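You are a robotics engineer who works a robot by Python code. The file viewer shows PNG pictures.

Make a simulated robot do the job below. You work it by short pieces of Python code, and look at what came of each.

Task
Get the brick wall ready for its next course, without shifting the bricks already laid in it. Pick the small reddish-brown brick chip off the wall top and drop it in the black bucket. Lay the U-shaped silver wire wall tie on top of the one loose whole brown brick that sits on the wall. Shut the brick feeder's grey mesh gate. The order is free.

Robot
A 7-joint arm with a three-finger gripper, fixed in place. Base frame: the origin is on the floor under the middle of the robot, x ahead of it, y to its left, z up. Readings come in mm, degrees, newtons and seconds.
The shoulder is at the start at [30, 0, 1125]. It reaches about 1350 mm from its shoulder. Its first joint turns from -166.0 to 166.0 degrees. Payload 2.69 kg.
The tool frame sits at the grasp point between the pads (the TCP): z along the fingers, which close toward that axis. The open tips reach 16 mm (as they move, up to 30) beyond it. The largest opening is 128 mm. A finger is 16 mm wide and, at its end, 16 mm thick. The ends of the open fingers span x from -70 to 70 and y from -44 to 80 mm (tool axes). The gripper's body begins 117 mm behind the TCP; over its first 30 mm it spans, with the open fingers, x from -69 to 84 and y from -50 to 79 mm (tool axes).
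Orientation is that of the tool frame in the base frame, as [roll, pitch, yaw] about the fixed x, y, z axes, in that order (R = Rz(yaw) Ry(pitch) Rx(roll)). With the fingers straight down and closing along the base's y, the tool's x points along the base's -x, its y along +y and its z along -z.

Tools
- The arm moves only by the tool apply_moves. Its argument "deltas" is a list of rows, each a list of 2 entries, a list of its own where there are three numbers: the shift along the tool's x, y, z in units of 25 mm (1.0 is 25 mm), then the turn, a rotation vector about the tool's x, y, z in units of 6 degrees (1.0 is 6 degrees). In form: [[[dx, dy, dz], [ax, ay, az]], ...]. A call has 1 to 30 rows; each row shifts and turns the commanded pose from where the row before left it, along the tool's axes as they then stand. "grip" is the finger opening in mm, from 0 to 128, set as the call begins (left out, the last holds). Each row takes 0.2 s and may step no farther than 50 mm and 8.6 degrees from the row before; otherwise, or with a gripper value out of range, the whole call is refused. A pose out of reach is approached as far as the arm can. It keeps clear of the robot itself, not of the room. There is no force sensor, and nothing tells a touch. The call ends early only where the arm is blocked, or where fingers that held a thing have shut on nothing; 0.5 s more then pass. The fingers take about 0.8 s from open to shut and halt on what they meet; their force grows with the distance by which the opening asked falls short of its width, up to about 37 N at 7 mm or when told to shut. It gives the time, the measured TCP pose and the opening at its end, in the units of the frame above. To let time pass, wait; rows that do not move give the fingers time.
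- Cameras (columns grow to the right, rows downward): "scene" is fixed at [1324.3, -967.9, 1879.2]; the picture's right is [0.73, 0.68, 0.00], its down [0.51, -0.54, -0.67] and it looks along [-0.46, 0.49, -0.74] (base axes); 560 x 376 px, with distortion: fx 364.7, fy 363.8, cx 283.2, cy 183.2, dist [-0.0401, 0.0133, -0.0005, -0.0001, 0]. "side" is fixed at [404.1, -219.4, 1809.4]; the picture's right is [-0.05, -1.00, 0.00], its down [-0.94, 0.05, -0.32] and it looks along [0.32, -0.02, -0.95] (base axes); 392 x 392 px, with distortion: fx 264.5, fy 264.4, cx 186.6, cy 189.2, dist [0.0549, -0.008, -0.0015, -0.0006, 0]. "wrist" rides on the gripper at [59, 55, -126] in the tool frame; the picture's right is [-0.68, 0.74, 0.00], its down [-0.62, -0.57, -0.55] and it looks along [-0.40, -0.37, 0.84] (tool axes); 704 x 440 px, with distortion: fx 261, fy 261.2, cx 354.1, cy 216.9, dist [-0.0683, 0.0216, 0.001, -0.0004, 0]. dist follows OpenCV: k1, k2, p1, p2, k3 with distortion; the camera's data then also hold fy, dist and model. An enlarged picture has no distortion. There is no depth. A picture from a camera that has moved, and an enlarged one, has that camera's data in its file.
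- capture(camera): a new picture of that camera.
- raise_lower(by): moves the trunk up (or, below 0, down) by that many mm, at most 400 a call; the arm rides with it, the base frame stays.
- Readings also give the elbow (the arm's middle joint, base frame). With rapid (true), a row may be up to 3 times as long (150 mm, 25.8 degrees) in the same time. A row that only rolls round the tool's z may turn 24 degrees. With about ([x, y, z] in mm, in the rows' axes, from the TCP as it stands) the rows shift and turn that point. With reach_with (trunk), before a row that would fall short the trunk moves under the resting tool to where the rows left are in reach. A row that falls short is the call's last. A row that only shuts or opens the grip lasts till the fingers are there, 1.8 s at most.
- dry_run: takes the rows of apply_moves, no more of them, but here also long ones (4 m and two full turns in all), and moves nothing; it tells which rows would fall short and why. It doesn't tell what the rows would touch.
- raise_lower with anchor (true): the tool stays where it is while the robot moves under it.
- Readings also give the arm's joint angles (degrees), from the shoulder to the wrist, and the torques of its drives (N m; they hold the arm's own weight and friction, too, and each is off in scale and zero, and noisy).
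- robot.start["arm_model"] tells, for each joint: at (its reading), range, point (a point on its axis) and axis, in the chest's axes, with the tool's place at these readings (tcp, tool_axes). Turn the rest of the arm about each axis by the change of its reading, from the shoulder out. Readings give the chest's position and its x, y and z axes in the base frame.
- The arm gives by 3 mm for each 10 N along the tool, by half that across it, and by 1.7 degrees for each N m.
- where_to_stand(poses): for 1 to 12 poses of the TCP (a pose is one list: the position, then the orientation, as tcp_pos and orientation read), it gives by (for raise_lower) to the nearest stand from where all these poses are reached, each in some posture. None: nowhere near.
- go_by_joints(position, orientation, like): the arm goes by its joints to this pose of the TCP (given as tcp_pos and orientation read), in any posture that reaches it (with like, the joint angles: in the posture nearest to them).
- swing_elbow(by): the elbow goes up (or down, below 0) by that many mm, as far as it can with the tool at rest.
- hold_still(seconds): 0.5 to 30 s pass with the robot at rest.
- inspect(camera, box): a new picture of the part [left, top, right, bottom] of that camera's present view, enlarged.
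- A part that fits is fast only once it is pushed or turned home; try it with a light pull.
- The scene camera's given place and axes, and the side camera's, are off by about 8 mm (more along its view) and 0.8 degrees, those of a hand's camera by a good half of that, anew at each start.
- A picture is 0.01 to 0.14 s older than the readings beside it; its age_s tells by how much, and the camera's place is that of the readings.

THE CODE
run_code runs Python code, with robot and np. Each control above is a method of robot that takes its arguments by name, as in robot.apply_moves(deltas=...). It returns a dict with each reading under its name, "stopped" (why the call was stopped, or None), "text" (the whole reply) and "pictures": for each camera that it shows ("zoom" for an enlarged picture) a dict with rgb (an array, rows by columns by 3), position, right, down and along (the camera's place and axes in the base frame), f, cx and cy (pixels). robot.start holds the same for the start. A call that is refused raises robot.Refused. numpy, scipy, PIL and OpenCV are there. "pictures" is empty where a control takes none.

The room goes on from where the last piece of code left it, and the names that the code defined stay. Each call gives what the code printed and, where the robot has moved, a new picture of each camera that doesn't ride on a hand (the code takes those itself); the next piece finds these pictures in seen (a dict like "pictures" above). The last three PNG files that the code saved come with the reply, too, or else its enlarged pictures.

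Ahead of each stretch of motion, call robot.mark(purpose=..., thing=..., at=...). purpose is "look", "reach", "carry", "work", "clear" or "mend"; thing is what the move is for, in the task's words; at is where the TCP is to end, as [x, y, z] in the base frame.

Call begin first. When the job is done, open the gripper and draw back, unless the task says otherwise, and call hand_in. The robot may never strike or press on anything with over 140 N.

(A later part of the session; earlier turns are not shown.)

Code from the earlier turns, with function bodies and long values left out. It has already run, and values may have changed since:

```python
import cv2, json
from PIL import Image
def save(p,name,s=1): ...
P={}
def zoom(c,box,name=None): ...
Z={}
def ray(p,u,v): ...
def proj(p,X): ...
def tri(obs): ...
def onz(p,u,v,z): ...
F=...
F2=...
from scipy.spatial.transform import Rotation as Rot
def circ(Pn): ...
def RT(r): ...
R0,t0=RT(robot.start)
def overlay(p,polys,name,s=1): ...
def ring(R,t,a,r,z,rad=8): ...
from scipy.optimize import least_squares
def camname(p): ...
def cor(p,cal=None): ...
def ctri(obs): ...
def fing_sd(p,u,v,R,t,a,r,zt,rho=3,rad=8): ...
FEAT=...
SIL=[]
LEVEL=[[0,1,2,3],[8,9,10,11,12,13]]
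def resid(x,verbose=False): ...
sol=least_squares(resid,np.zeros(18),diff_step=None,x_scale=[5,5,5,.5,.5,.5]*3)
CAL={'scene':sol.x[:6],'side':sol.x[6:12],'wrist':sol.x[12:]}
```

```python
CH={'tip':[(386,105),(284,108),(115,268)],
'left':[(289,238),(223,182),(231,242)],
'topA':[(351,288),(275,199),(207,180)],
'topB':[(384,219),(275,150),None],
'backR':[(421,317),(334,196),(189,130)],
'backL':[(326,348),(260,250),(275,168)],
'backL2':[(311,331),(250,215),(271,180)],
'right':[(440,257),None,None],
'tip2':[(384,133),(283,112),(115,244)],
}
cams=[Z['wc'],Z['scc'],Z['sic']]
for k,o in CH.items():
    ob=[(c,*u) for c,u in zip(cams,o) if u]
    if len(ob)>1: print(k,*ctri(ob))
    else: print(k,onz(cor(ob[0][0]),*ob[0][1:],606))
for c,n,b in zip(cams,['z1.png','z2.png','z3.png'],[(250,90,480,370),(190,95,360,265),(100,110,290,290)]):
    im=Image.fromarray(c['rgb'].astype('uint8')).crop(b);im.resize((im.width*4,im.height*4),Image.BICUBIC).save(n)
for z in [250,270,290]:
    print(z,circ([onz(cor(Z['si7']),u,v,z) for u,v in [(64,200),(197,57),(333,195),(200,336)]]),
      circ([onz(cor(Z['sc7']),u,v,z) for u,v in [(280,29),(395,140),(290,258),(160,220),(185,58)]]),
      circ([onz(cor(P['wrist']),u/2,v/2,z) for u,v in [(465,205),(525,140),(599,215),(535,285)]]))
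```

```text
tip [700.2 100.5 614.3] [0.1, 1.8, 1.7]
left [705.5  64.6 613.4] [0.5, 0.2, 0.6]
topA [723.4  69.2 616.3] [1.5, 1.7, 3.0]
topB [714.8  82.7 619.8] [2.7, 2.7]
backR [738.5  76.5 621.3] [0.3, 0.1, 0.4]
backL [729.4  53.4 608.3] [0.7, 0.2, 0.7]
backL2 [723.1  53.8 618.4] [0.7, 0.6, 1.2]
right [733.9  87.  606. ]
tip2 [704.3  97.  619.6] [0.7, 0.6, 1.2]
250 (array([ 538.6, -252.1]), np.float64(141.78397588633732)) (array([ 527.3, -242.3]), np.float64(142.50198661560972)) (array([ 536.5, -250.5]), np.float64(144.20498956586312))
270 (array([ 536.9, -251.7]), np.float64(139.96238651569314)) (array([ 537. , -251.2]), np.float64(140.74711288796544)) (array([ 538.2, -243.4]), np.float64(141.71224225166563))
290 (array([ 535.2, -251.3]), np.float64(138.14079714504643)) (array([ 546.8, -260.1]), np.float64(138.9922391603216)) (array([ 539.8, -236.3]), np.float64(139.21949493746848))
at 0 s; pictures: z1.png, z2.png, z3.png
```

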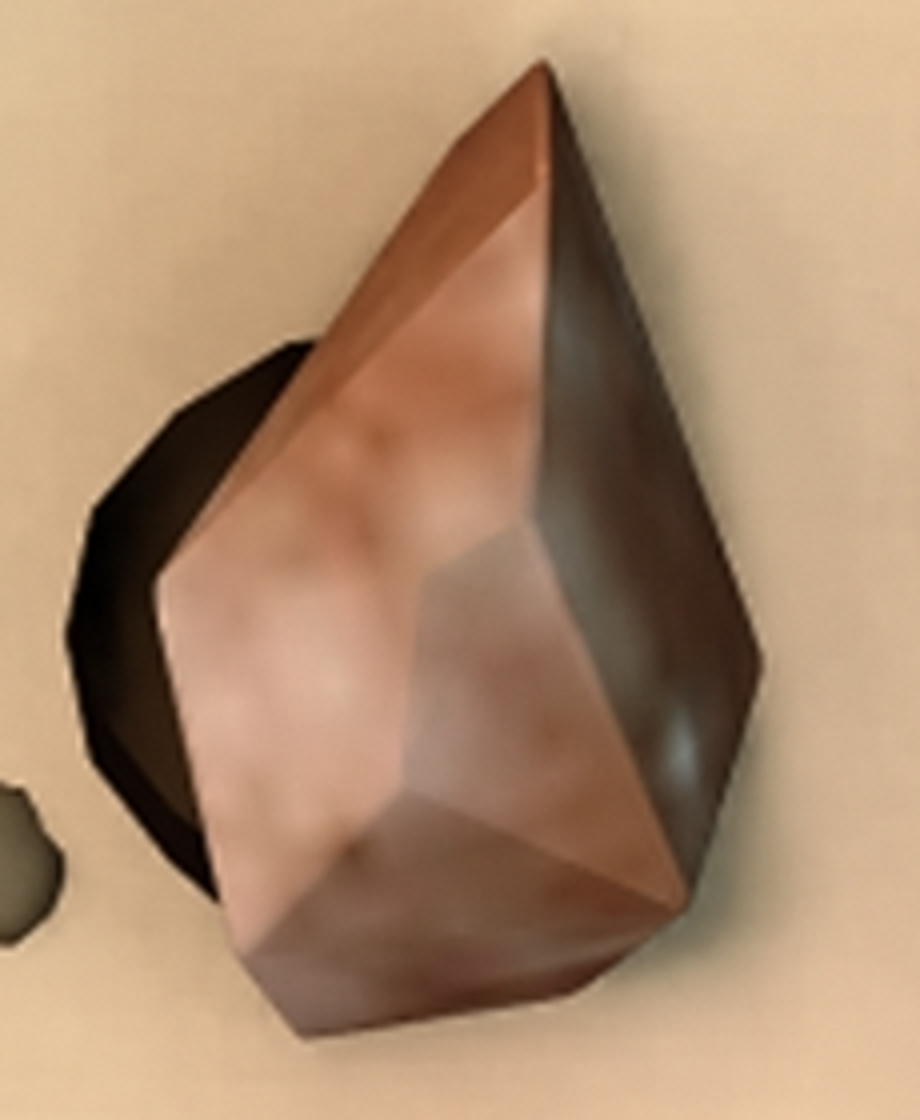

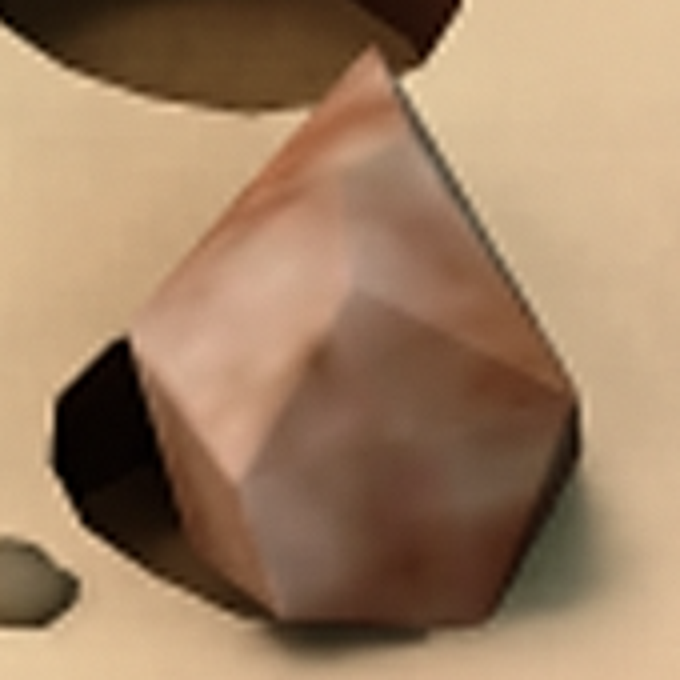

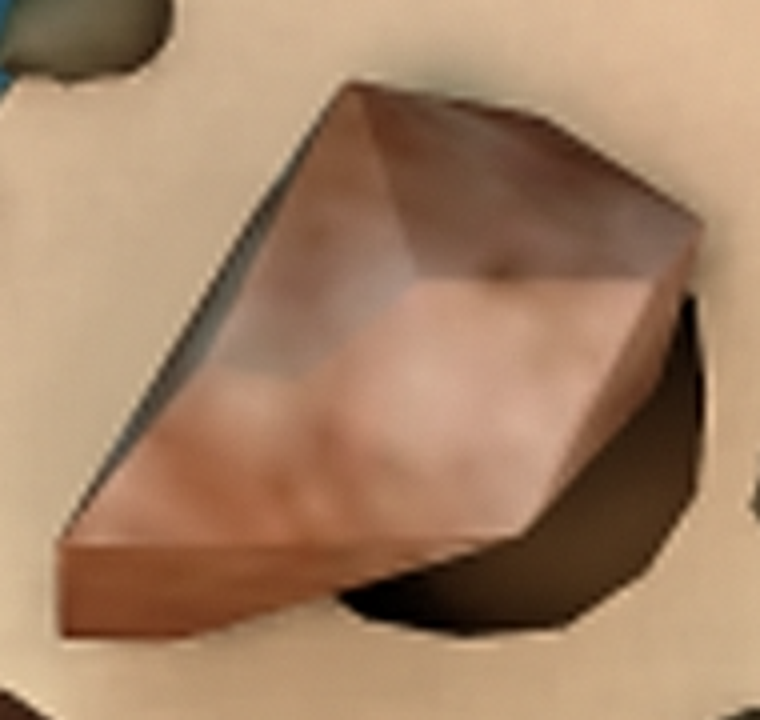

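```python
off=[(250,90),(190,95),(100,110)]
CH={'tipb':[(543,60),None,(60,636)],'tipt':[(545,185),(375,45),(58,545)],'left':[(158,585),(131,332),(520,535)],
'topB':[(532,515),(400,145),(200,372)],'topA':[(403,792),(357,285),(415,280)],'backR':[(686,905),(572,395),(352,80)],
'backL2':[(240,955),(240,485),(648,280)],'backL':[(303,1037),(283,620),(702,225)],'backM':[(570,995),(490,622),(545,118)],
'tipL':[(455,143),None,(185,638)],'botL':[None,(195,552),(655,395)]}
CV={}
for k,o in CH.items():
    ob=[(c,f[0]+u[0]/4-.4,f[1]+u[1]/4-.4) for c,u,f in zip(cams,o,off) if u]
    CV[k],e=ctri(ob);print(k,CV[k],e)
CV['right']=onz(cor(Z['wc']),440.3,255,605)
from scipy.spatial import ConvexHull
V=np.array(list(CV.values()));H=ConvexHull(V[:,:2]);ks=list(CV)
for i,j in zip(H.vertices,np.roll(H.vertices,-1)):
    e=V[j,:2]-V[i,:2];print(ks[i],ks[j],round(np.linalg.norm(e),1),'normal',round(np.degrees(np.arctan2(-e[0],e[1])),1),(V[i]+V[j])/2)
```

```text
tipb [700.1 100.2 610.3] [0.3, 0.3]
tipt [704.   97.  621.8] [0.5, 0.3, 0.7]
left [704.9  64.9 614.6] [0.4, 0.1, 0.5]
topB [715.2  85.1 627.7] [0.9, 0.9, 1.0]
topA [721.4  69.7 628.2] [0.7, 0.2, 0.8]
backR [738.2  76.6 622.2] [0.2, 0.4, 0.4]
backL2 [722.8  54.9 618.2] [0.4, 0.3, 0.6]
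backL [729.6  53.2 608.9] [0.5, 0.3, 0.6]
backM [739.6  66.4 605.2] [0.4, 0.3, 0.4]
tipL [700.7  92.7 603.8] [0.1, 0.1]
botL [717.7  58.1 603.7] [0.0, 0.0]
backL backM 16.6 normal -37.2 [734.6  59.8 607. ]
backM backR 10.3 normal 7.8 [738.9  71.5 613.7]
backR right 11.5 normal 22.6 [736.   82.  613.6]
right tipb 36.1 normal 69.0 [716.9  93.7 607.7]
tipb tipL 7.5 normal -175.2 [700.4  96.4 607. ]
tipL left 28.1 normal -171.3 [702.8  78.8 609.2]
left backL2 20.5 normal -119.2 [713.9  59.9 616.4]
backL2 backL 7.0 normal -104.0 [726.2  54.  613.5]
at 0 s; pictures: none, as the robot has not moved
```

```python
from scipy.interpolate import CubicSpline, PchipInterpolator
from scipy.spatial.transform import Slerp
def Rdown(turn): return Rot.from_euler('z',turn,degrees=True).as_matrix()@np.diag([-1.,1,-1])
def rows_from(poses,R,t):
    rows=[]
    for Rn,tn in poses:
        rows.append([(R.T@(tn-t)/25).tolist(),(np.degrees(Rot.from_matrix(R.T@Rn).as_rotvec())/6).tolist()]);R,t=Rn,tn
    return rows
def rounded(pts,rad):
    pts=[np.array(p,float) for p in pts];out=[pts[0]]
    for i in range(1,len(pts)-1):
        a,b,c=pts[i-1],pts[i],pts[i+1];r=rad[i-1] if hasattr(rad,'__len__') else rad
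        la,lc=np.linalg.norm(a-b),np.linalg.norm(c-b)
        p=b+(a-b)*min(r,la*(.8 if i==1 else .5))/la;q=b+(c-b)*min(r,lc*(.8 if i==len(pts)-2 else .5))/lc
        out+=[(1-s)**2*p+2*s*(1-s)*b+s*s*q for s in np.linspace(0,1,25)]
    out.append(pts[-1]);return np.array(out)
def plan(R,t,pts,R1,rad=80,v=42,w=7.5,rot=(0,1),ramp=(3,4),nmin=2):
    C=rounded([t]+list(pts),rad);S=np.r_[0,np.cumsum(np.linalg.norm(np.diff(C,axis=0),axis=1)+1e-9)]
    sl=Slerp([0,1],Rot.from_matrix([R,R1]))
    for n in range(nmin,120):
        k=np.arange(n)+.5;sp=np.minimum(1,np.minimum(k/ramp[0],(n-k)/ramp[1]));u=np.cumsum(sp)/sp.sum()
        f=np.clip((u-rot[0])/(rot[1]-rot[0]),0,1);f=.5*f+.5*f*f*(3-2*f)
        poses=[(sl(min(1,b)).as_matrix(),np.array([np.interp(a*S[-1],S,C[:,j]) for j in range(3)])) for a,b in zip(u,f)]
        rows=rows_from(poses,R,t)
        if max(np.linalg.norm(r[0]) for r in rows)*25<=v and max(np.linalg.norm(r[1]) for r in rows)*6<=w: return rows,poses
def eul(R): return Rot.from_matrix(R).as_euler('xyz',degrees=True).tolist()
rows,poses=plan(R0,t0,[[721.6,71.8,715]],Rdown(-20))
print(len(rows),robot.dry_run(deltas=rows)['text'])
seq=[(Rdown(-20),[721.6,71.8,636]),(Rdown(-20),[700,50,740]),(Rdown(0),[537,-251,650]),(Rdown(0),[537,-251,290]),(Rdown(30),[537,-251,700]),(Rdown(60),[787,-10,720]),(Rdown(60),[787,-10,634]),(Rdown(10),[900,-150,800]),(Rdown(-34),[1030,-275,722])]
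print(robot.dry_run(deltas=rows_from([(a,np.array(b,float)) for a,b in seq],R0,t0))['text'])
print('stile bottom',ctri([(Z['si3'],43,335),(Z['sc3'],319,133)]))
print('hinge bottom',ctri([(Z['si3'],278,325),(Z['sc3'],183,247)]))
print('post bottom',ctri([(Z['si3'],78,173),(Z['sc3'],375,250),(Z['w3'],544,34)]))
```

```text
18 every row is in reach
every row is in reach
stile bottom (array([ 653.2, -488.5,  534.1]), [2.6, 2.6])
hinge bottom (array([ 649.8, -774.6,  545.5]), [4.1, 4.1])
post bottom (array([ 865.9, -568.8,  532.9]), [7.8, 4.5, 7.3])
at 0 s; pictures: scene, side
```

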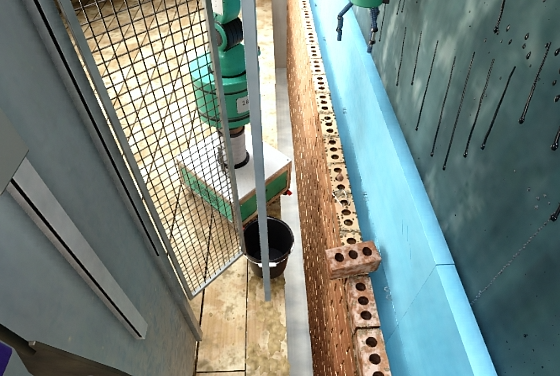

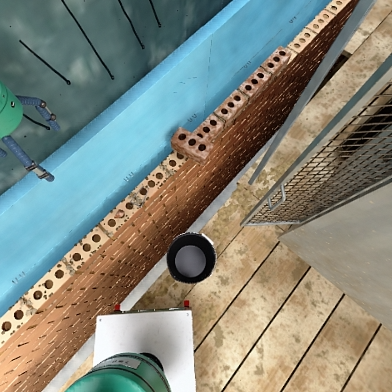

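```python
last=robot.start
def go(pts,R1,grip=None,**k):
    global last
    R,t=RT(last)
    rows,poses=plan(R,t,pts,R1,**k)
    assert len(rows)<=30,len(rows)
    a=dict(deltas=rows)
    if grip is not None:a['grip']=grip
    last=robot.apply_moves(**a);print(len(rows),'rows',last['text']);return last
robot.mark(purpose='reach',thing='brick chip',at=[721.6,71.8,636])
go([[721.6,71.8,715]],Rdown(-20),grip=62)
W1=robot.capture(camera='wrist')['pictures']['wrist'];save(W1,'w.png',2)
R1,t1=RT(last)
```

```text
18 rows time_s: 4.8
tcp_pos: [719.7, 70.6, 717.3]
orientation: [179.9, 0.5, 160.2]
finger_gap: 62.1
joint angles: [-4.2, 29.8, 33.3, 90.5, 2.3, 24.8, 22.2]
joint torques: [-2.76, -39.63, -25.64, -9.61, 0.89, -0.37, 0.35]
elbow: [432.2, 29.8, 1448.3]
joints allow a turn about the tool's z of: [140.0, -190.0]
trunk travel left (down, up): [-72.0, 278.0]
chest position: [22.2, 25.8, 1123.5]
chest axes: [[0.9998, -0.0004, -0.0198], [0.0, 0.9997, -0.0226], [0.0198, 0.0226, 0.9996]]
at 5 s; pictures: scene, side, w.png
```

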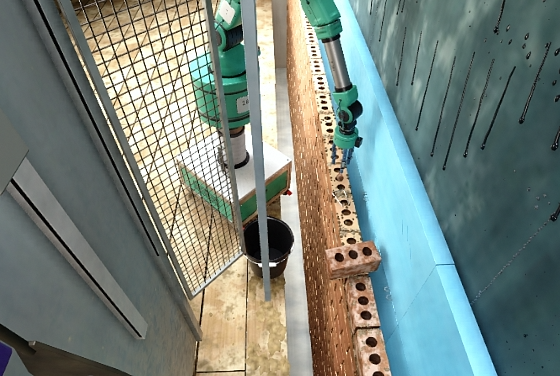

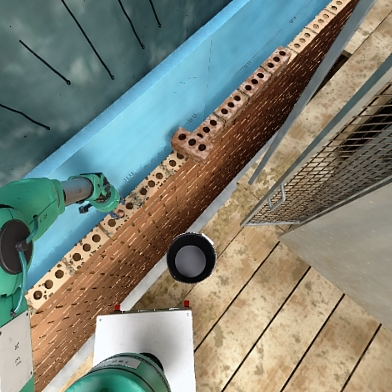

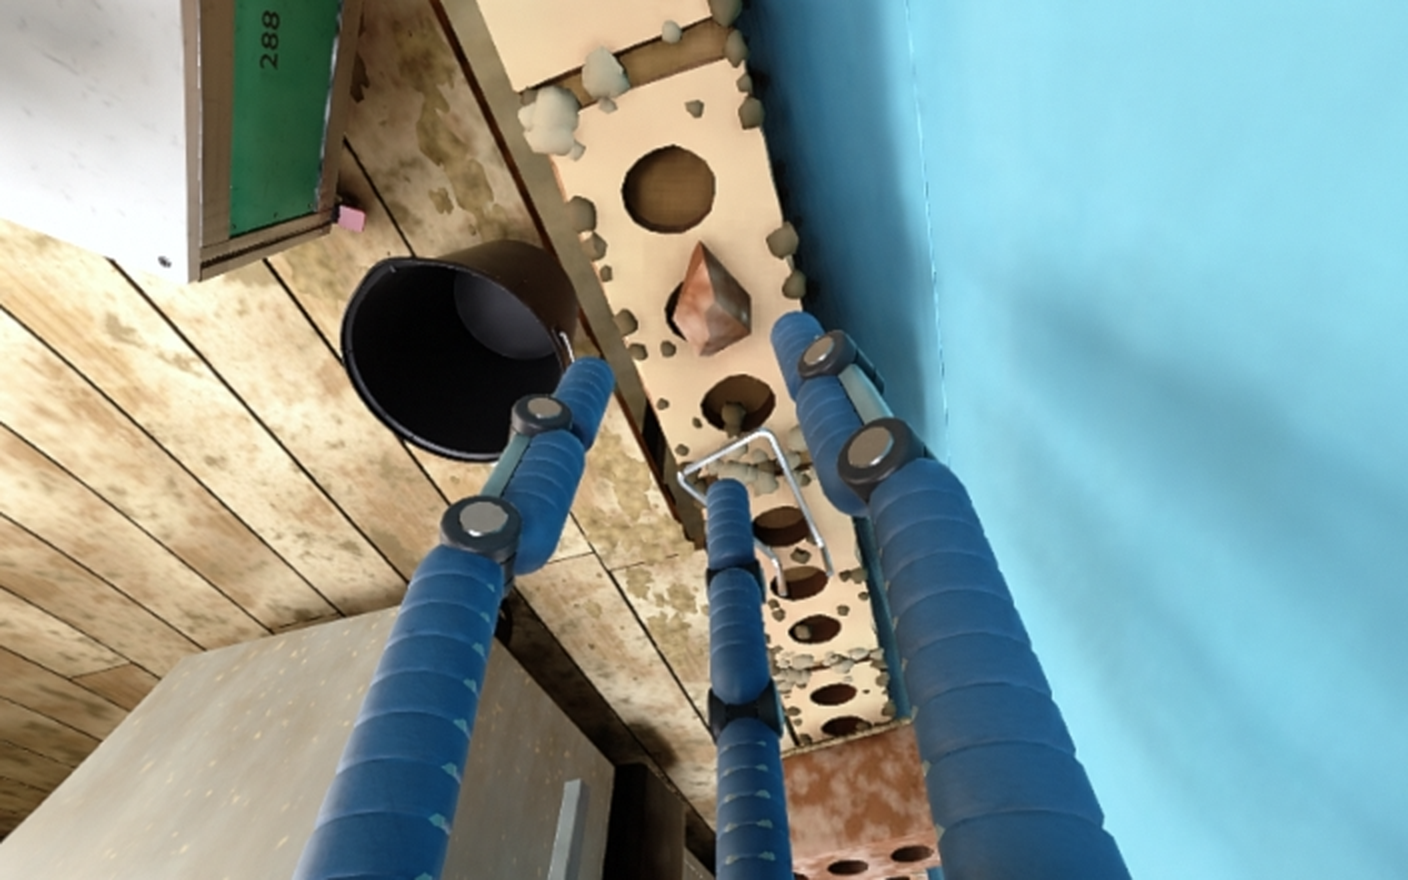

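```python
r=robot.capture(camera='wrist');print(r['text'])
Z['wa']=zoom('wrist',[270,105,430,205])
Z['wb']=zoom('wrist',[320,205,440,305])
Z['sca']=zoom('scene',[315,140,375,190])
rings=[ring(R1,t1,a,39,27) for a in (90,210,330)]
overlay(cor(Z['wa']),rings+[[v] for v in CV.values()],'z1.png',2)
TI=[[837.6,-57.2,632.8],[837.6,-57.2,607],[749.2,-21.4,606.7],[777.6,27.1,607.1],[852.9,-29.9,607],[852.9,-29.9,632.8]]
overlay(cor(Z['wb']),rings+[TI],'z2.png',2)
overlay(cor(Z['sca']),rings,'z3.png',2)
```

```text
taken
at 5 s; pictures: z1.png, z2.png, z3.png
```

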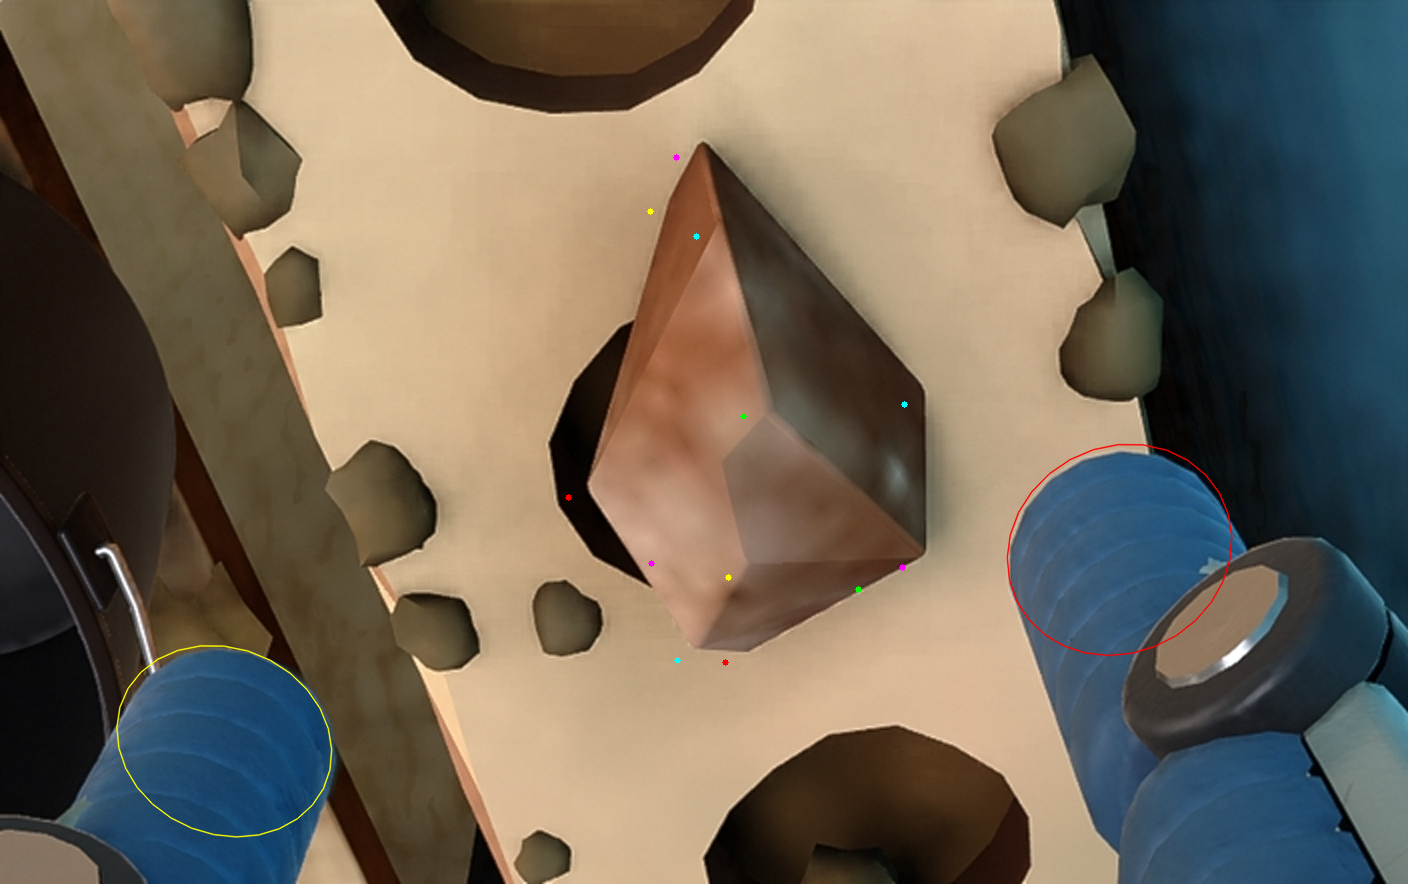

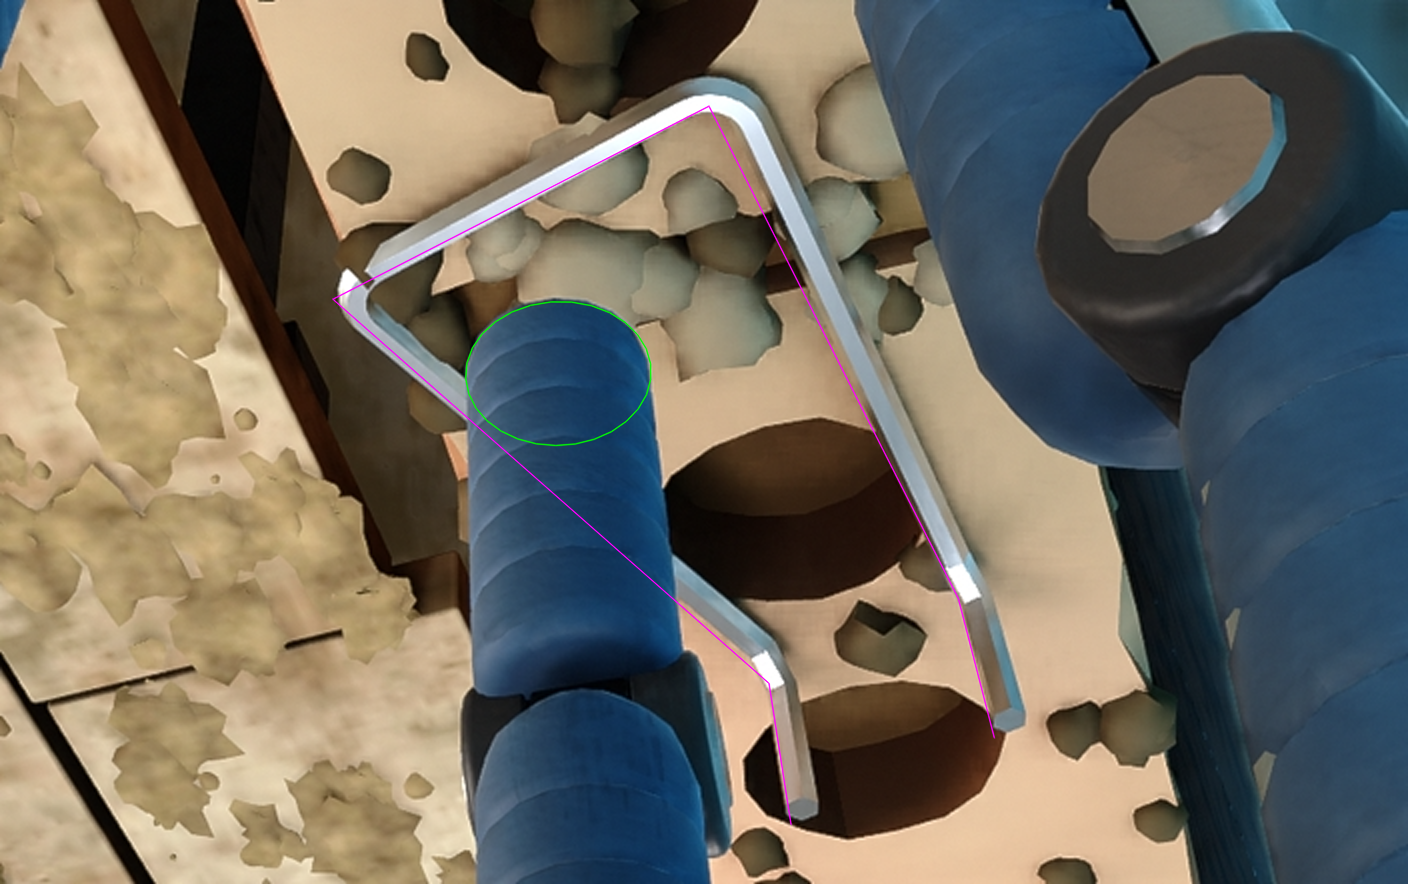

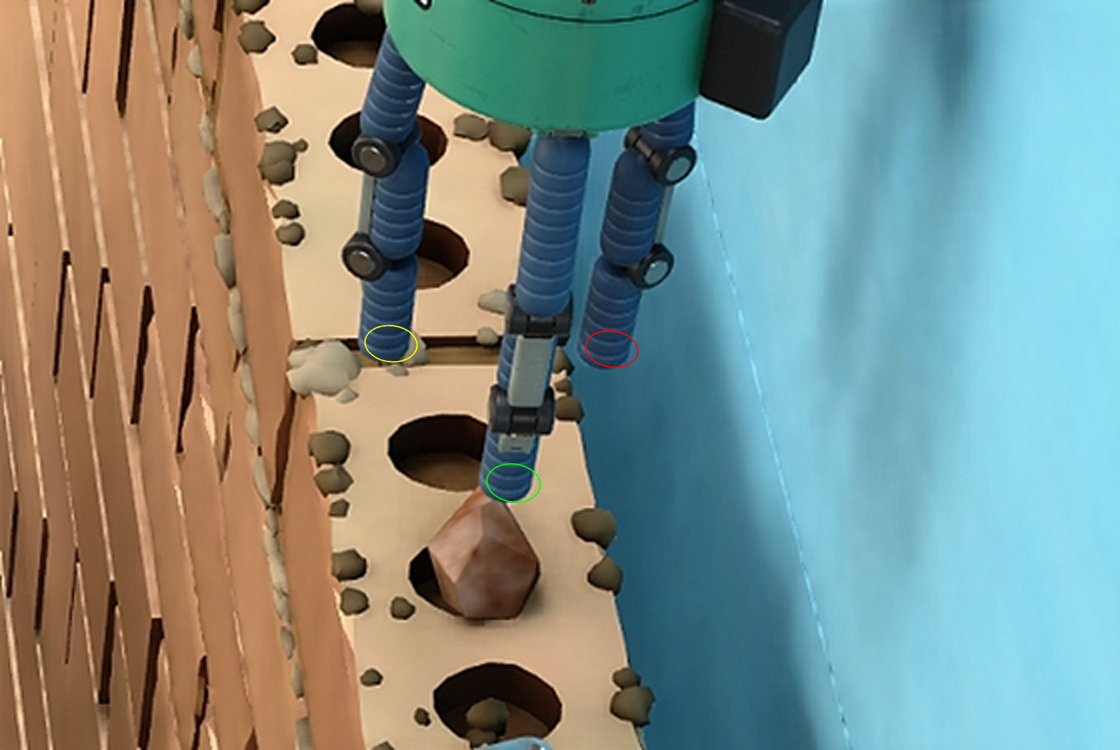

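```python
h=lambda u,v:((u+.5)/2-.5,(v+.5)/2-.5)
NEW={'tipb':(703,143),'tipt':(718,220),'left':(589,484),'topB':(769,410),'topA':(748,564),'backR':(923,554),'backL2':(698,647),'backL':(748,651)}
idx={}
for k,uv in NEW.items():
    ob=[(c,f[0]+u[0]/4-.4,f[1]+u[1]/4-.4) for c,u,f in zip(cams,CH[k],off) if u]
    idx[k]=len(FEAT);FEAT.append(ob+[(Z['wa'],*h(*uv))])
FEAT[6].append((Z['wb'],*h(802,808)));FEAT[7].append((Z['wb'],*h(1009,720)))
for uv in [(1010,560),(1050,478),(1120,452),(1190,475),(1225,520),(1050,720),(1090,815)]: SIL.append((Z['wa'],*h(*uv),R1,t1,90,39,29.6))
for uv in [(215,647),(290,672),(335,745),(130,705),(80,795),(305,855)]: SIL.append((Z['wa'],*h(*uv),R1,t1,330,39,29.6))
for uv in [(555,299),(490,328),(630,326),(467,400),(652,390),(473,660),(678,620)]: SIL.append((Z['wb'],*h(*uv),R1,t1,210,39,29.6))
for uv in [(360,335),(412,335),(385,361),(363,295),(415,295)]: SIL.append((Z['sca'],*h(*uv),R1,t1,330,39,29.6))
for uv in [(581,340),(634,345),(605,367),(590,290)]: SIL.append((Z['sca'],*h(*uv),R1,t1,90,39,29.6))
for uv in [(481,475),(534,475),(507,501)]: SIL.append((Z['sca'],*h(*uv),R1,t1,210,39,29.6))
sol=least_squares(resid,sol.x,x_scale=[5,5,5,.5,.5,.5]*3)
resid(sol.x,True)
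CAL={'scene':sol.x[:6],'side':sol.x[6:12],'wrist':sol.x[12:]}
print({k:np.round(v,2).tolist() for k,v in CAL.items()})
print(np.mean([ctri(FEAT[i])[0]-CV[k] for k,i in idx.items()],axis=0))
```

```text
[681.9 113.3 603.1] [0.3, 0.5, 0.6]
[758.3  35.9 604.8] [0.5, 0.1, 0.6]
[826.3 -29.9 601.4] [0.6, 0.2, 0.4]
[864.9 -68.2 602.6] [0.5, 0.1, 0.4]
[751.1 -19.5 604.8] [0.5, 0.9, 1.2]
[779.5  29.1 605.3] [0.3, 0.3, 0.5]
[839.5 -55.2 630.9] [0.5, 0.5, 0.3, 0.3]
[855.  -27.8 630.8] [0.6, 0.4, 0.8, 0.2]
[1002.1 -317.9  690.8] [0.1, 0.5, 0.5]
[1033.2 -272.8  690.7] [0.3, 0.2, 0.4]
[1064.  -226.9  691.1] [0.2, 0.1, 0.2]
[ 943.9 -326.4  691.1] [0.1, 1.5, 1.5]
[1015.3 -374.5  692.4] [0.5, 0.7, 1.1]
[1121.4 -218.1  691. ] [0.6, 0.2, 0.5]
[1294.8 -357.3 1037.9] [0.4, 0.4]
[1329.  -324.5 1040.4] [0.4, 0.4]
[ 610.8 -380.3  240. ] [0.8, 0.8]
[ 673.5 -319.3  239.5] [1.4, 1.6, 0.3]
[702.  102.2 607.2] [0.1, 0.1, 0.2]
[705.6  98.9 620. ] [0.3, 0.2, 0.3, 0.2]
[706.6  66.8 612.7] [0.1, 0.0, 0.1, 0.0]
[717.   86.8 626.3] [0.4, 0.9, 0.8, 0.5]
[723.1  71.5 626.5] [0.4, 0.2, 0.5, 0.1]
[739.9  78.6 620.5] [0.1, 0.3, 0.2, 0.1]
[724.6  56.8 616.4] [0.2, 0.2, 0.4, 0.1]
[731.5  55.1 607.1] [0.1, 0.3, 0.3, 0.3]
[ 0.2  0.3  0.4  0.1 -0.  -0.2  0.2 -0.2 -0.4  0.   0.1 -0.1  0.1  0.
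 -0.2 -0.2 -0.3 -0.   0.   0.1 -0.1 -0.2 -0.4 -0.6 -0.1  0.2  0.2  0.1
  0.3  0.5  0.9 -0.7 -1.   0.2  0.2 -0.9  0.2  0.1 -0.4 -0.3  1.1 -0.4
 -0.7 -0.2  0.2 -1.  -0.2 -0.1 -0.1 -0.4 -0.6 -0.5 -0.1 -0.8 -0.1 -0.1
  0.2 -0.5 -0.3 -0.  -0.1 -0.2 -0.  -0.1 -0.1 -0.4 -0.1 -0.5  0.3  0.2
  0.1 -0.5 -0.7  0.8  0.2 -0.8 -0.5  0.   0.1]
{'scene': [-1.16, 1.14, 4.99, 0.05, 0.26, 0.3], 'side': [0.7, -1.44, 5.71, 0.5, -0.26, -0.32], 'wrist': [-0.29, -7.0, -3.22, 0.43, 0.5, 0.23]}
[ 1.7  1.9 -1.9]
at 5 s; pictures: none, as the robot has not moved
```

```python
A0=np.array([P['wrist']['right'],P['wrist']['down'],P['wrist']['along']]).T
Rc=R0.T@A0;tc=R0.T@(P['wrist']['position']-t0)
def tool_from(p):
    A=np.array([p['right'],p['down'],p['along']]).T;R=Rot.from_matrix(A@np.linalg.inv(Rc)).as_matrix();return R,p['position']-R@tc
Rn,tn=tool_from(Z['wa']);print(tn,eul(Rn))
if np.linalg.norm(tn-t1)<0.7:
    robot.mark(purpose='reach',thing='brick chip',at=[723.3,73.7,636])
    go([[723.3,73.7,636]],Rdown(-20),v=28,ramp=(2,3))
    W=robot.capture(camera='wrist')['pictures']['wrist'];save(W,'w.png',2)
    zoom('scene',[315,150,365,195],'z1.png')
```

```text
[720.3  70.2 716.6] [179.96659156202162, 0.3204123181890576, 160.02388341276938]
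at 5 s; pictures: none, as the robot has not moved
```

```python
def sync():
    global last
    p=robot.capture(camera='wrist')['pictures']['wrist'];R,t=tool_from(p)
    last=dict(last);last['tcp_pos']=t;last['orientation']=eul(R);return p
sync()
robot.mark(purpose='reach',thing='brick chip',at=[723.3,73.5,636])
go([[723.3,73.5,636]],Rdown(-20),v=28,ramp=(2,3))
W=sync();save(W,'w.png',2);print(last['tcp_pos'],last['orientation'])
zoom('scene',[315,150,365,195],'z1.png');
```

```text
5 rows time_s: 6.2
tcp_pos: [722.3, 75.6, 635.4]
orientation: [-179.9, -0.1, 159.9]
finger_gap: 62.1
joint angles: [-4.6, 37.2, 34.9, 85.7, 3.2, 21.1, 21.8]
joint torques: [-2.78, -42.13, -24.81, -7.94, 0.92, -0.34, 0.31]
elbow: [473.1, 37.6, 1386.2]
joints allow a turn about the tool's z of: [140.0, -190.0]
trunk travel left (down, up): [-72.0, 278.0]
chest position: [22.2, 25.8, 1123.6]
chest axes: [[0.9998, -0.0004, -0.0197], [0.0, 0.9997, -0.0226], [0.0197, 0.0226, 0.9996]]
[722.8  74.7 634.1] [-179.8773243897075, -0.17858723055717438, 160.0191915795298]
at 6 s; pictures: scene, side, w.png, z1.png
```

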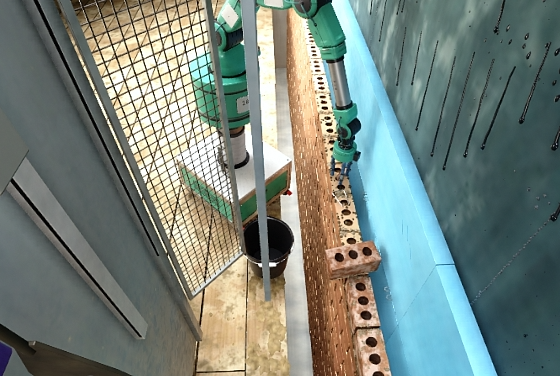

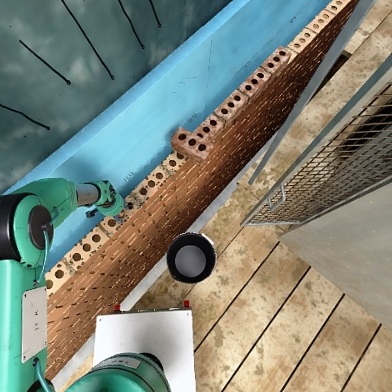

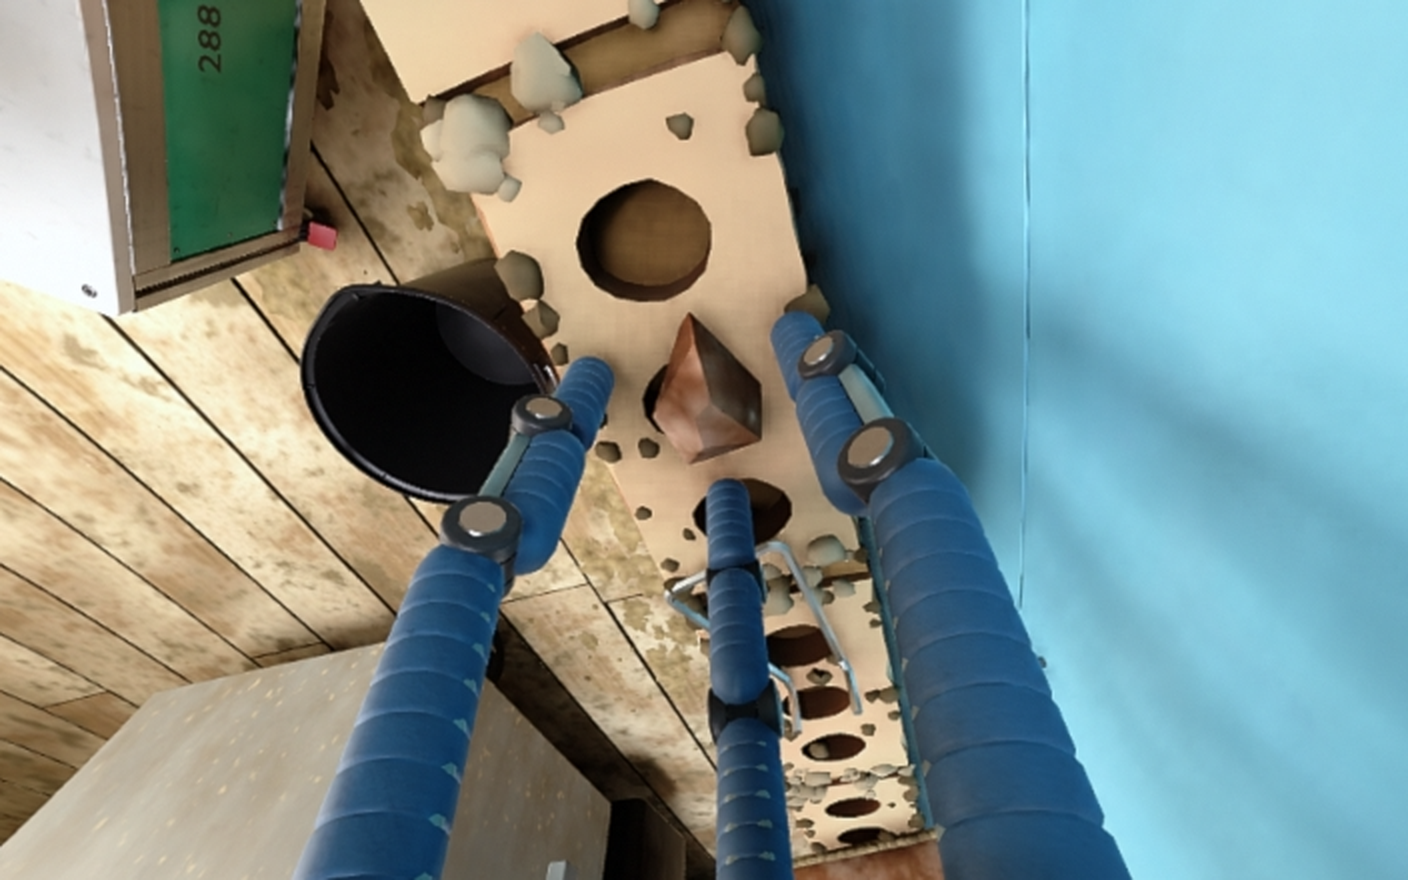

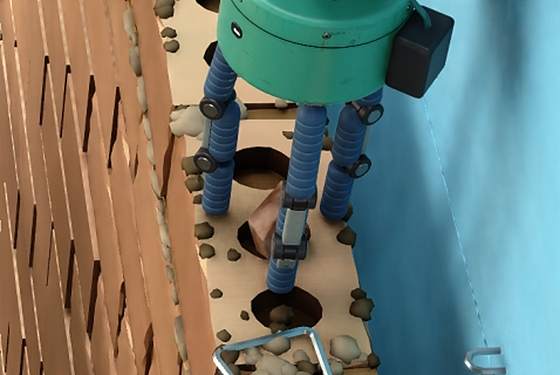

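```python
Z['wd']=zoom('wrist',[270,140,430,245],'z1.png');R2,t2=tool_from(Z['wd'])
last=robot.apply_moves(deltas=[[[0,0,0],[0,0,0]]],grip=27);print(last['text'])
W=sync();print(last['tcp_pos'],last['orientation'])
Z['we']=zoom('wrist',[270,140,430,245],'z2.png')
zoom('scene',[315,150,365,195],'z3.png');
```

```text
time_s: 6.9
tcp_pos: [722.5, 75.7, 635.0]
orientation: [-179.7, 0.0, 160.0]
finger_gap: 36.0
joint angles: [-4.7, 37.3, 34.9, 85.7, 2.6, 21.1, 22.4]
joint torques: [-3.1, -42.19, -25.02, -8.62, 0.74, -0.39, 0.41]
elbow: [471.2, 39.5, 1382.9]
joints allow a turn about the tool's z of: [140.0, -190.0]
trunk travel left (down, up): [-72.0, 278.0]
chest position: [22.3, 25.8, 1123.5]
chest axes: [[0.9998, -0.0004, -0.0199], [0.0, 0.9997, -0.0226], [0.0199, 0.0226, 0.9995]]
[721.9  76.3 634.1] [-179.69327046332515, -0.060613242422135116, 160.00558170455727]
at 7 s; pictures: scene, side, z1.png, z2.png, z3.png
```

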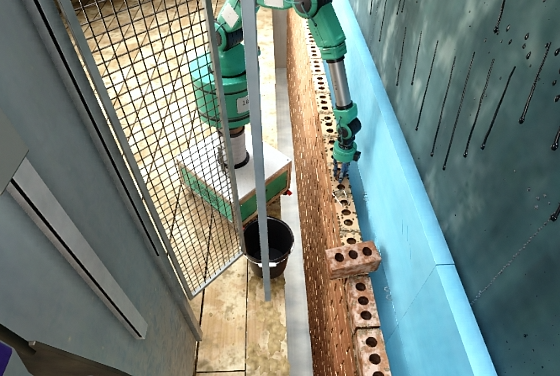

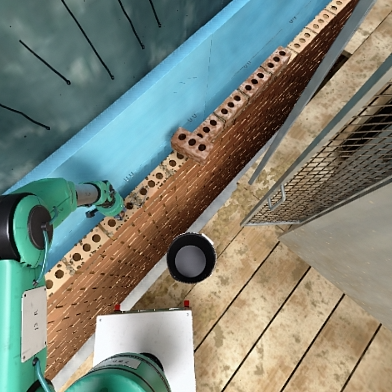

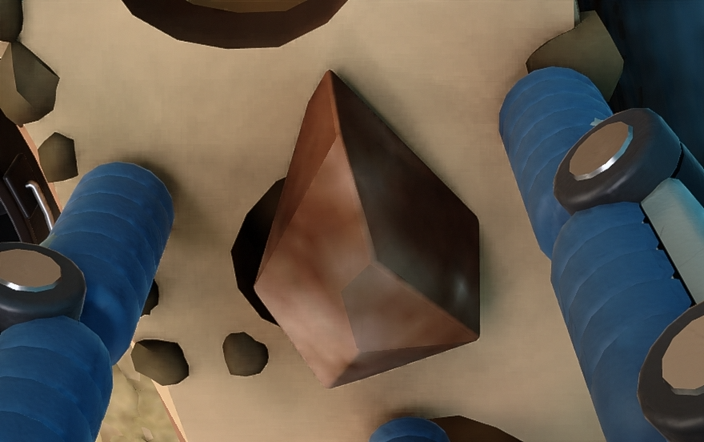

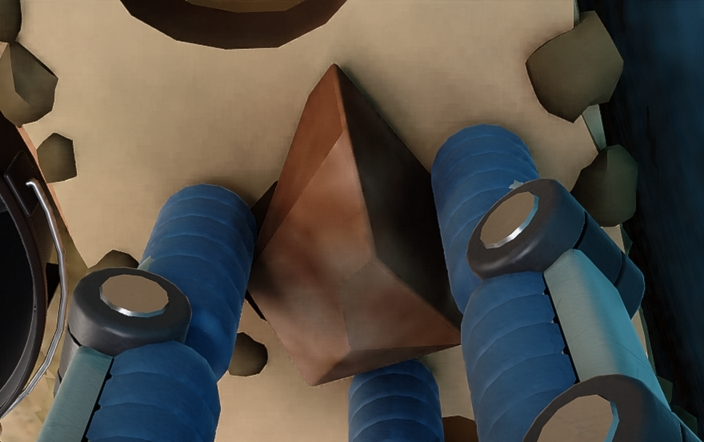

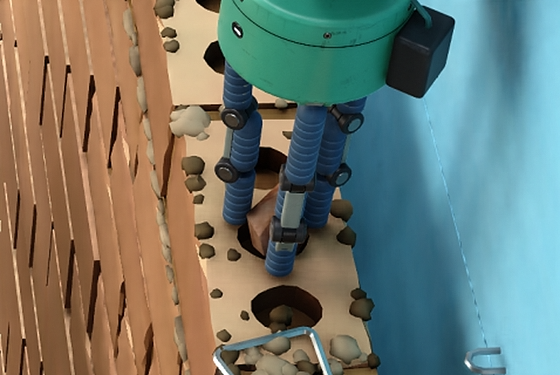

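```python
CMD=[Rdown(-20),np.array([724.3,75.1,634.4])]
def go(pts,R1,grip=None,dry=False,**k):
    global last,CMD
    rows,poses=plan(CMD[0],CMD[1],pts,R1,**k)
    assert len(rows)<=30,len(rows)
    d=robot.dry_run(deltas=rows)['text']
    if dry or 'every row' not in d: print(len(rows),d);return poses
    a=dict(deltas=rows)
    if grip is not None:a['grip']=grip
    last=robot.apply_moves(**a);print(len(rows),'rows',last['text']);CMD=list(poses[-1]);return poses
robot.mark(purpose='carry',thing='brick chip',at=[539,-249,265])
go([[724,75,740],[539,-249,700],[539,-249,265]],Rdown(-20),rad=[80,170]);
W=sync();save(W,'w.png',2)
```

```text
24 rows time_s: 12.9
tcp_pos: [535.2, -250.6, 265.3]
orientation: [-178.7, -0.5, 159.9]
finger_gap: 36.0
joint angles: [27.1, 71.3, 43.0, 63.2, 5.7, 2.3, -12.8]
joint torques: [-3.56, -42.49, -16.11, -1.67, 0.96, -0.34, 0.42]
elbow: [467.7, -223.3, 1055.3]
joints allow a turn about the tool's z of: [340.0, -330.0]
trunk travel left (down, up): [-72.0, 278.0]
chest position: [22.2, 25.0, 1121.5]
chest axes: [[0.9998, -0.0004, -0.0198], [0.0, 0.9997, -0.0225], [0.0198, 0.0225, 0.9996]]
at 13 s; pictures: scene, side, w.png
```

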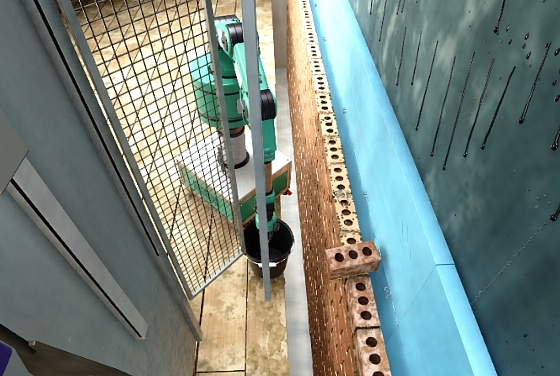

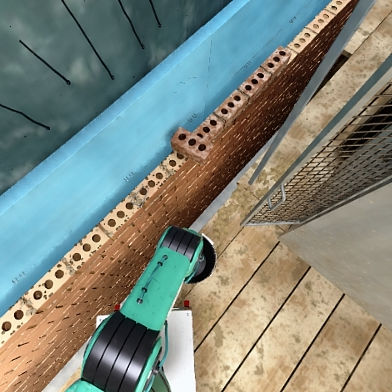

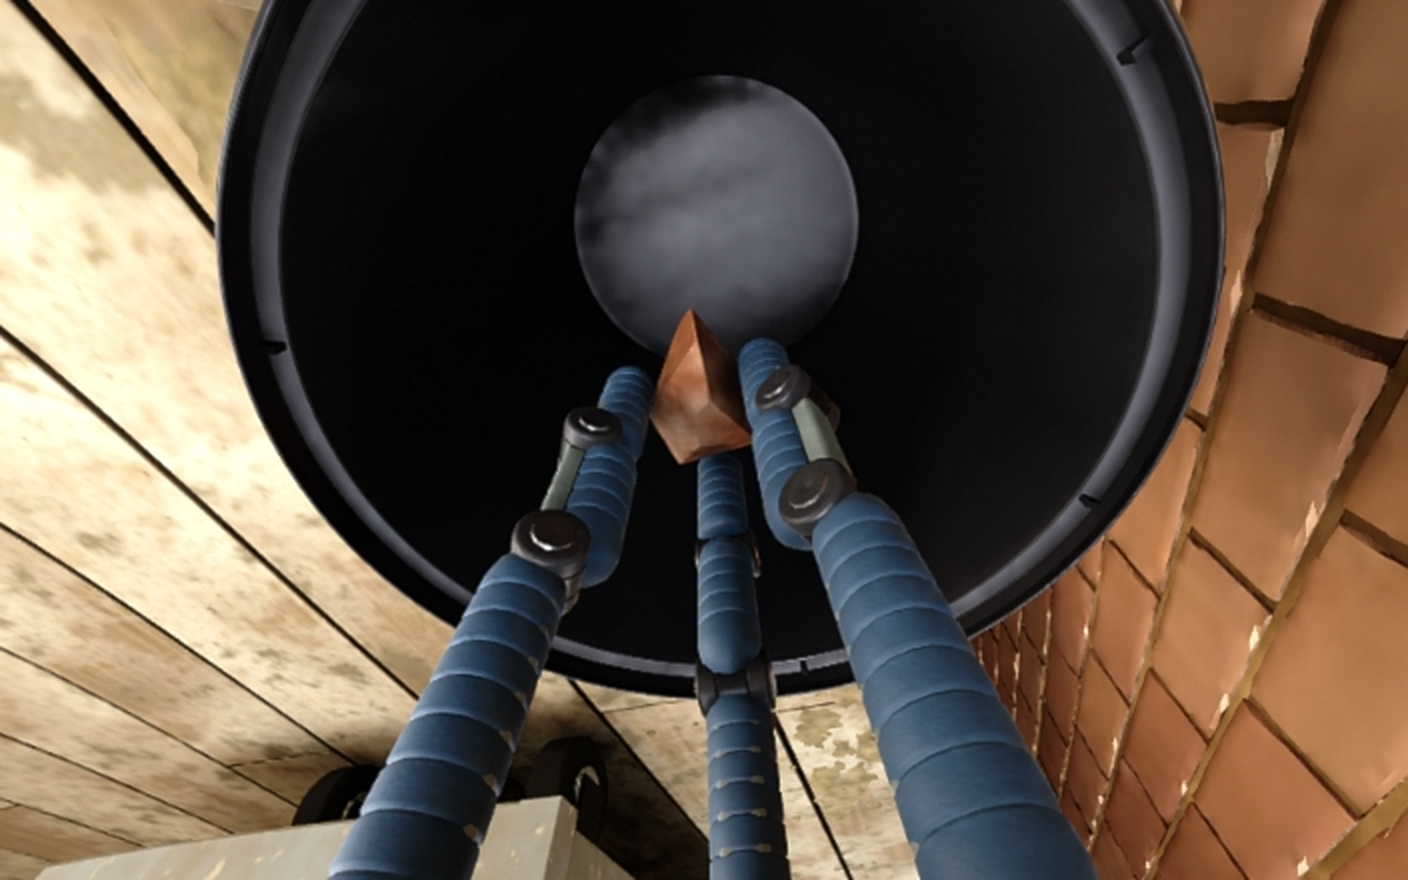

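```python
robot.mark(purpose='clear',thing='brick chip',at=[539,-249,265])
last=robot.apply_moves(deltas=[[[0,0,0],[0,0,0]]],grip=76);print(last['text'])
W=sync();save(W,'w.png',1.5)
# chip corners in the closest view: check of height
ND={'tipb':(330,70),'tipt':(338,131),'left':(254,287),'topB':(374,262),'topA':(358,353),'backR':(479,338),'backL2':(330,388)}
print('close pair - fit',np.mean([ctri([(Z['wa'],*h(*NEW[k])),(Z['wd'],*uv)])[0]-ctri(FEAT[idx[k]])[0] for k,uv in ND.items()],axis=0))
def shiftfit(p,pairs):
    A=np.zeros((3,3));b=np.zeros(3)
    for X,uv in pairs:
        o,d=ray(cor(p),*uv);M=np.eye(3)-np.outer(d,d);A+=M;b+=M@(o-X)
    return np.linalg.solve(A,b)
print('shift',shiftfit(Z['wd'],[(ctri(FEAT[idx[k]])[0],uv) for k,uv in ND.items()]))
q=cor(Z['wb'])
def line(p,uvs,z):
    X=np.array([onz(p,*uv,z)[:2] for uv in uvs]);c=X.mean(0);d=np.linalg.svd(X-c)[2][0];return c,d
Lc=line(q,[h(400,255),h(540,176),h(680,98)],605);LB=line(q,[h(770,160),h(850,340),h(945,545)],605);LA=line(q,[h(375,332),h(450,391),h(690,590),h(750,640)],605)
def inter(a,b):
    s=np.linalg.solve(np.c_[a[1],-b[1]],b[0]-a[0]);return a[0]+s[0]*a[1]
print([np.degrees(np.arctan2(L[1][1],L[1][0])) for L in (Lc,LA,LB)],inter(Lc,LA),inter(Lc,LB))
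def tiegrasp(Lc,LA,LB):
    m=(LA[0]+LB[0])/2;ns=[]
    for L in (Lc,LA,LB):
        n=np.array([L[1][1],-L[1][0]]);n*=np.sign(n@(L[0]-m));ns.append(n)
    a0=np.arctan2(ns[0][1],ns[0][0]);A=[];b=[]
    for L,n,da in zip((Lc,LA,LB),ns,(0,120,-120)):
        u=np.array([np.cos(a0+np.radians(da)),np.sin(a0+np.radians(da))]);A.append([*n,n@u]);b.append(n@L[0]+10)
    s=np.linalg.solve(A,b);return s[:2],2*(s[2]-8),np.degrees(a0)
print(tiegrasp(Lc,LA,LB))
```

```text
time_s: 14.5
tcp_pos: [535.3, -247.8, 266.0]
orientation: [-178.6, -0.3, 159.7]
finger_gap: 75.6
joint angles: [27.0, 71.5, 42.3, 64.0, 3.0, 1.9, -9.7]
joint torques: [-2.67, -41.18, -15.58, -1.91, 0.75, -0.25, 0.44]
elbow: [470.3, -223.8, 1058.1]
joints allow a turn about the tool's z of: [340.0, -330.0]
trunk travel left (down, up): [-72.0, 278.0]
chest position: [22.2, 25.0, 1121.5]
chest axes: [[0.9998, -0.0004, -0.0198], [0.0, 0.9997, -0.0225], [0.0198, 0.0225, 0.9996]]
close pair - fit [ 0.8 -0.4 -1.8]
shift [0.8 0.7 0.1]
[np.float64(61.641936215372674), np.float64(-20.098530053574788), np.float64(-38.6022940562633)] [749.4 -21.6] [778.3  32. ]
(array([788.1,  -8.8]), np.float64(60.00660584906693), np.float64(151.64193621537265))
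at 15 s; pictures: scene, side, w.png
```

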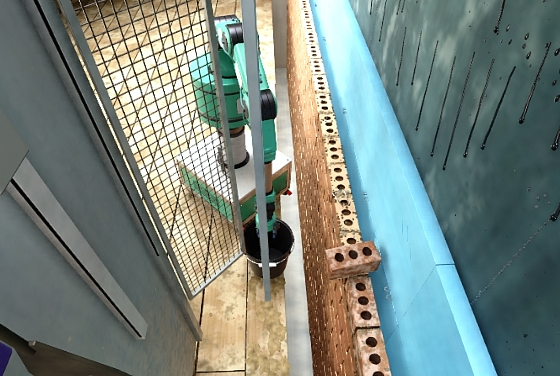

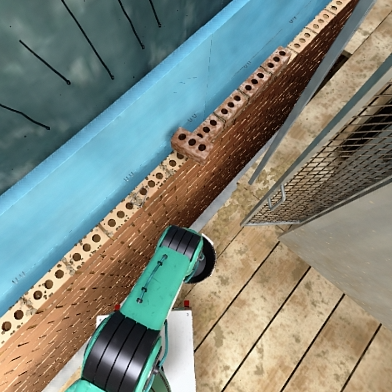

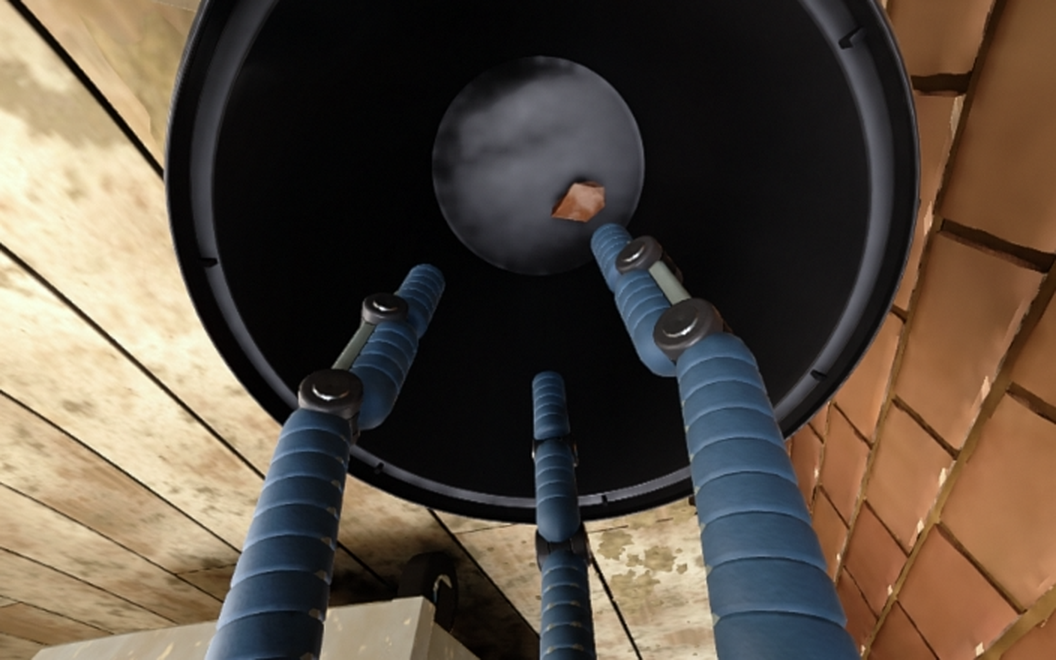

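```python
robot.mark(purpose='reach',thing='wall tie',at=[788.3,-8.6,633])
go([[539,-249,715],[788.3,-8.6,735],[788.3,-8.6,668]],Rdown(61.3),rad=[190,60],rot=(.1,.9));
W=sync();save(W,'w.png',2);print(last['tcp_pos'],last['orientation']);R3,t3=RT(last)
```

```text
23 rows time_s: 20.2
tcp_pos: [786.4, -8.2, 669.0]
orientation: [180.0, -0.1, -118.9]
finger_gap: 75.6
joint angles: [2.3, 38.4, 33.0, 78.8, 2.7, 28.7, -65.7]
joint torques: [-2.49, -45.36, -27.3, -10.65, 0.82, -0.35, 0.32]
elbow: [475.1, -17.0, 1384.9]
joints allow a turn about the tool's z of: [230.0, -110.0]
trunk travel left (down, up): [-72.0, 278.0]
chest position: [22.4, 25.1, 1121.5]
chest axes: [[0.9998, -0.0004, -0.02], [0.0, 0.9997, -0.0226], [0.02, 0.0226, 0.9995]]
[787.9  -9.1 668. ] [-179.9720898126577, -0.184442998190226, -118.85596459670393]
at 20 s; pictures: scene, side, w.png
```

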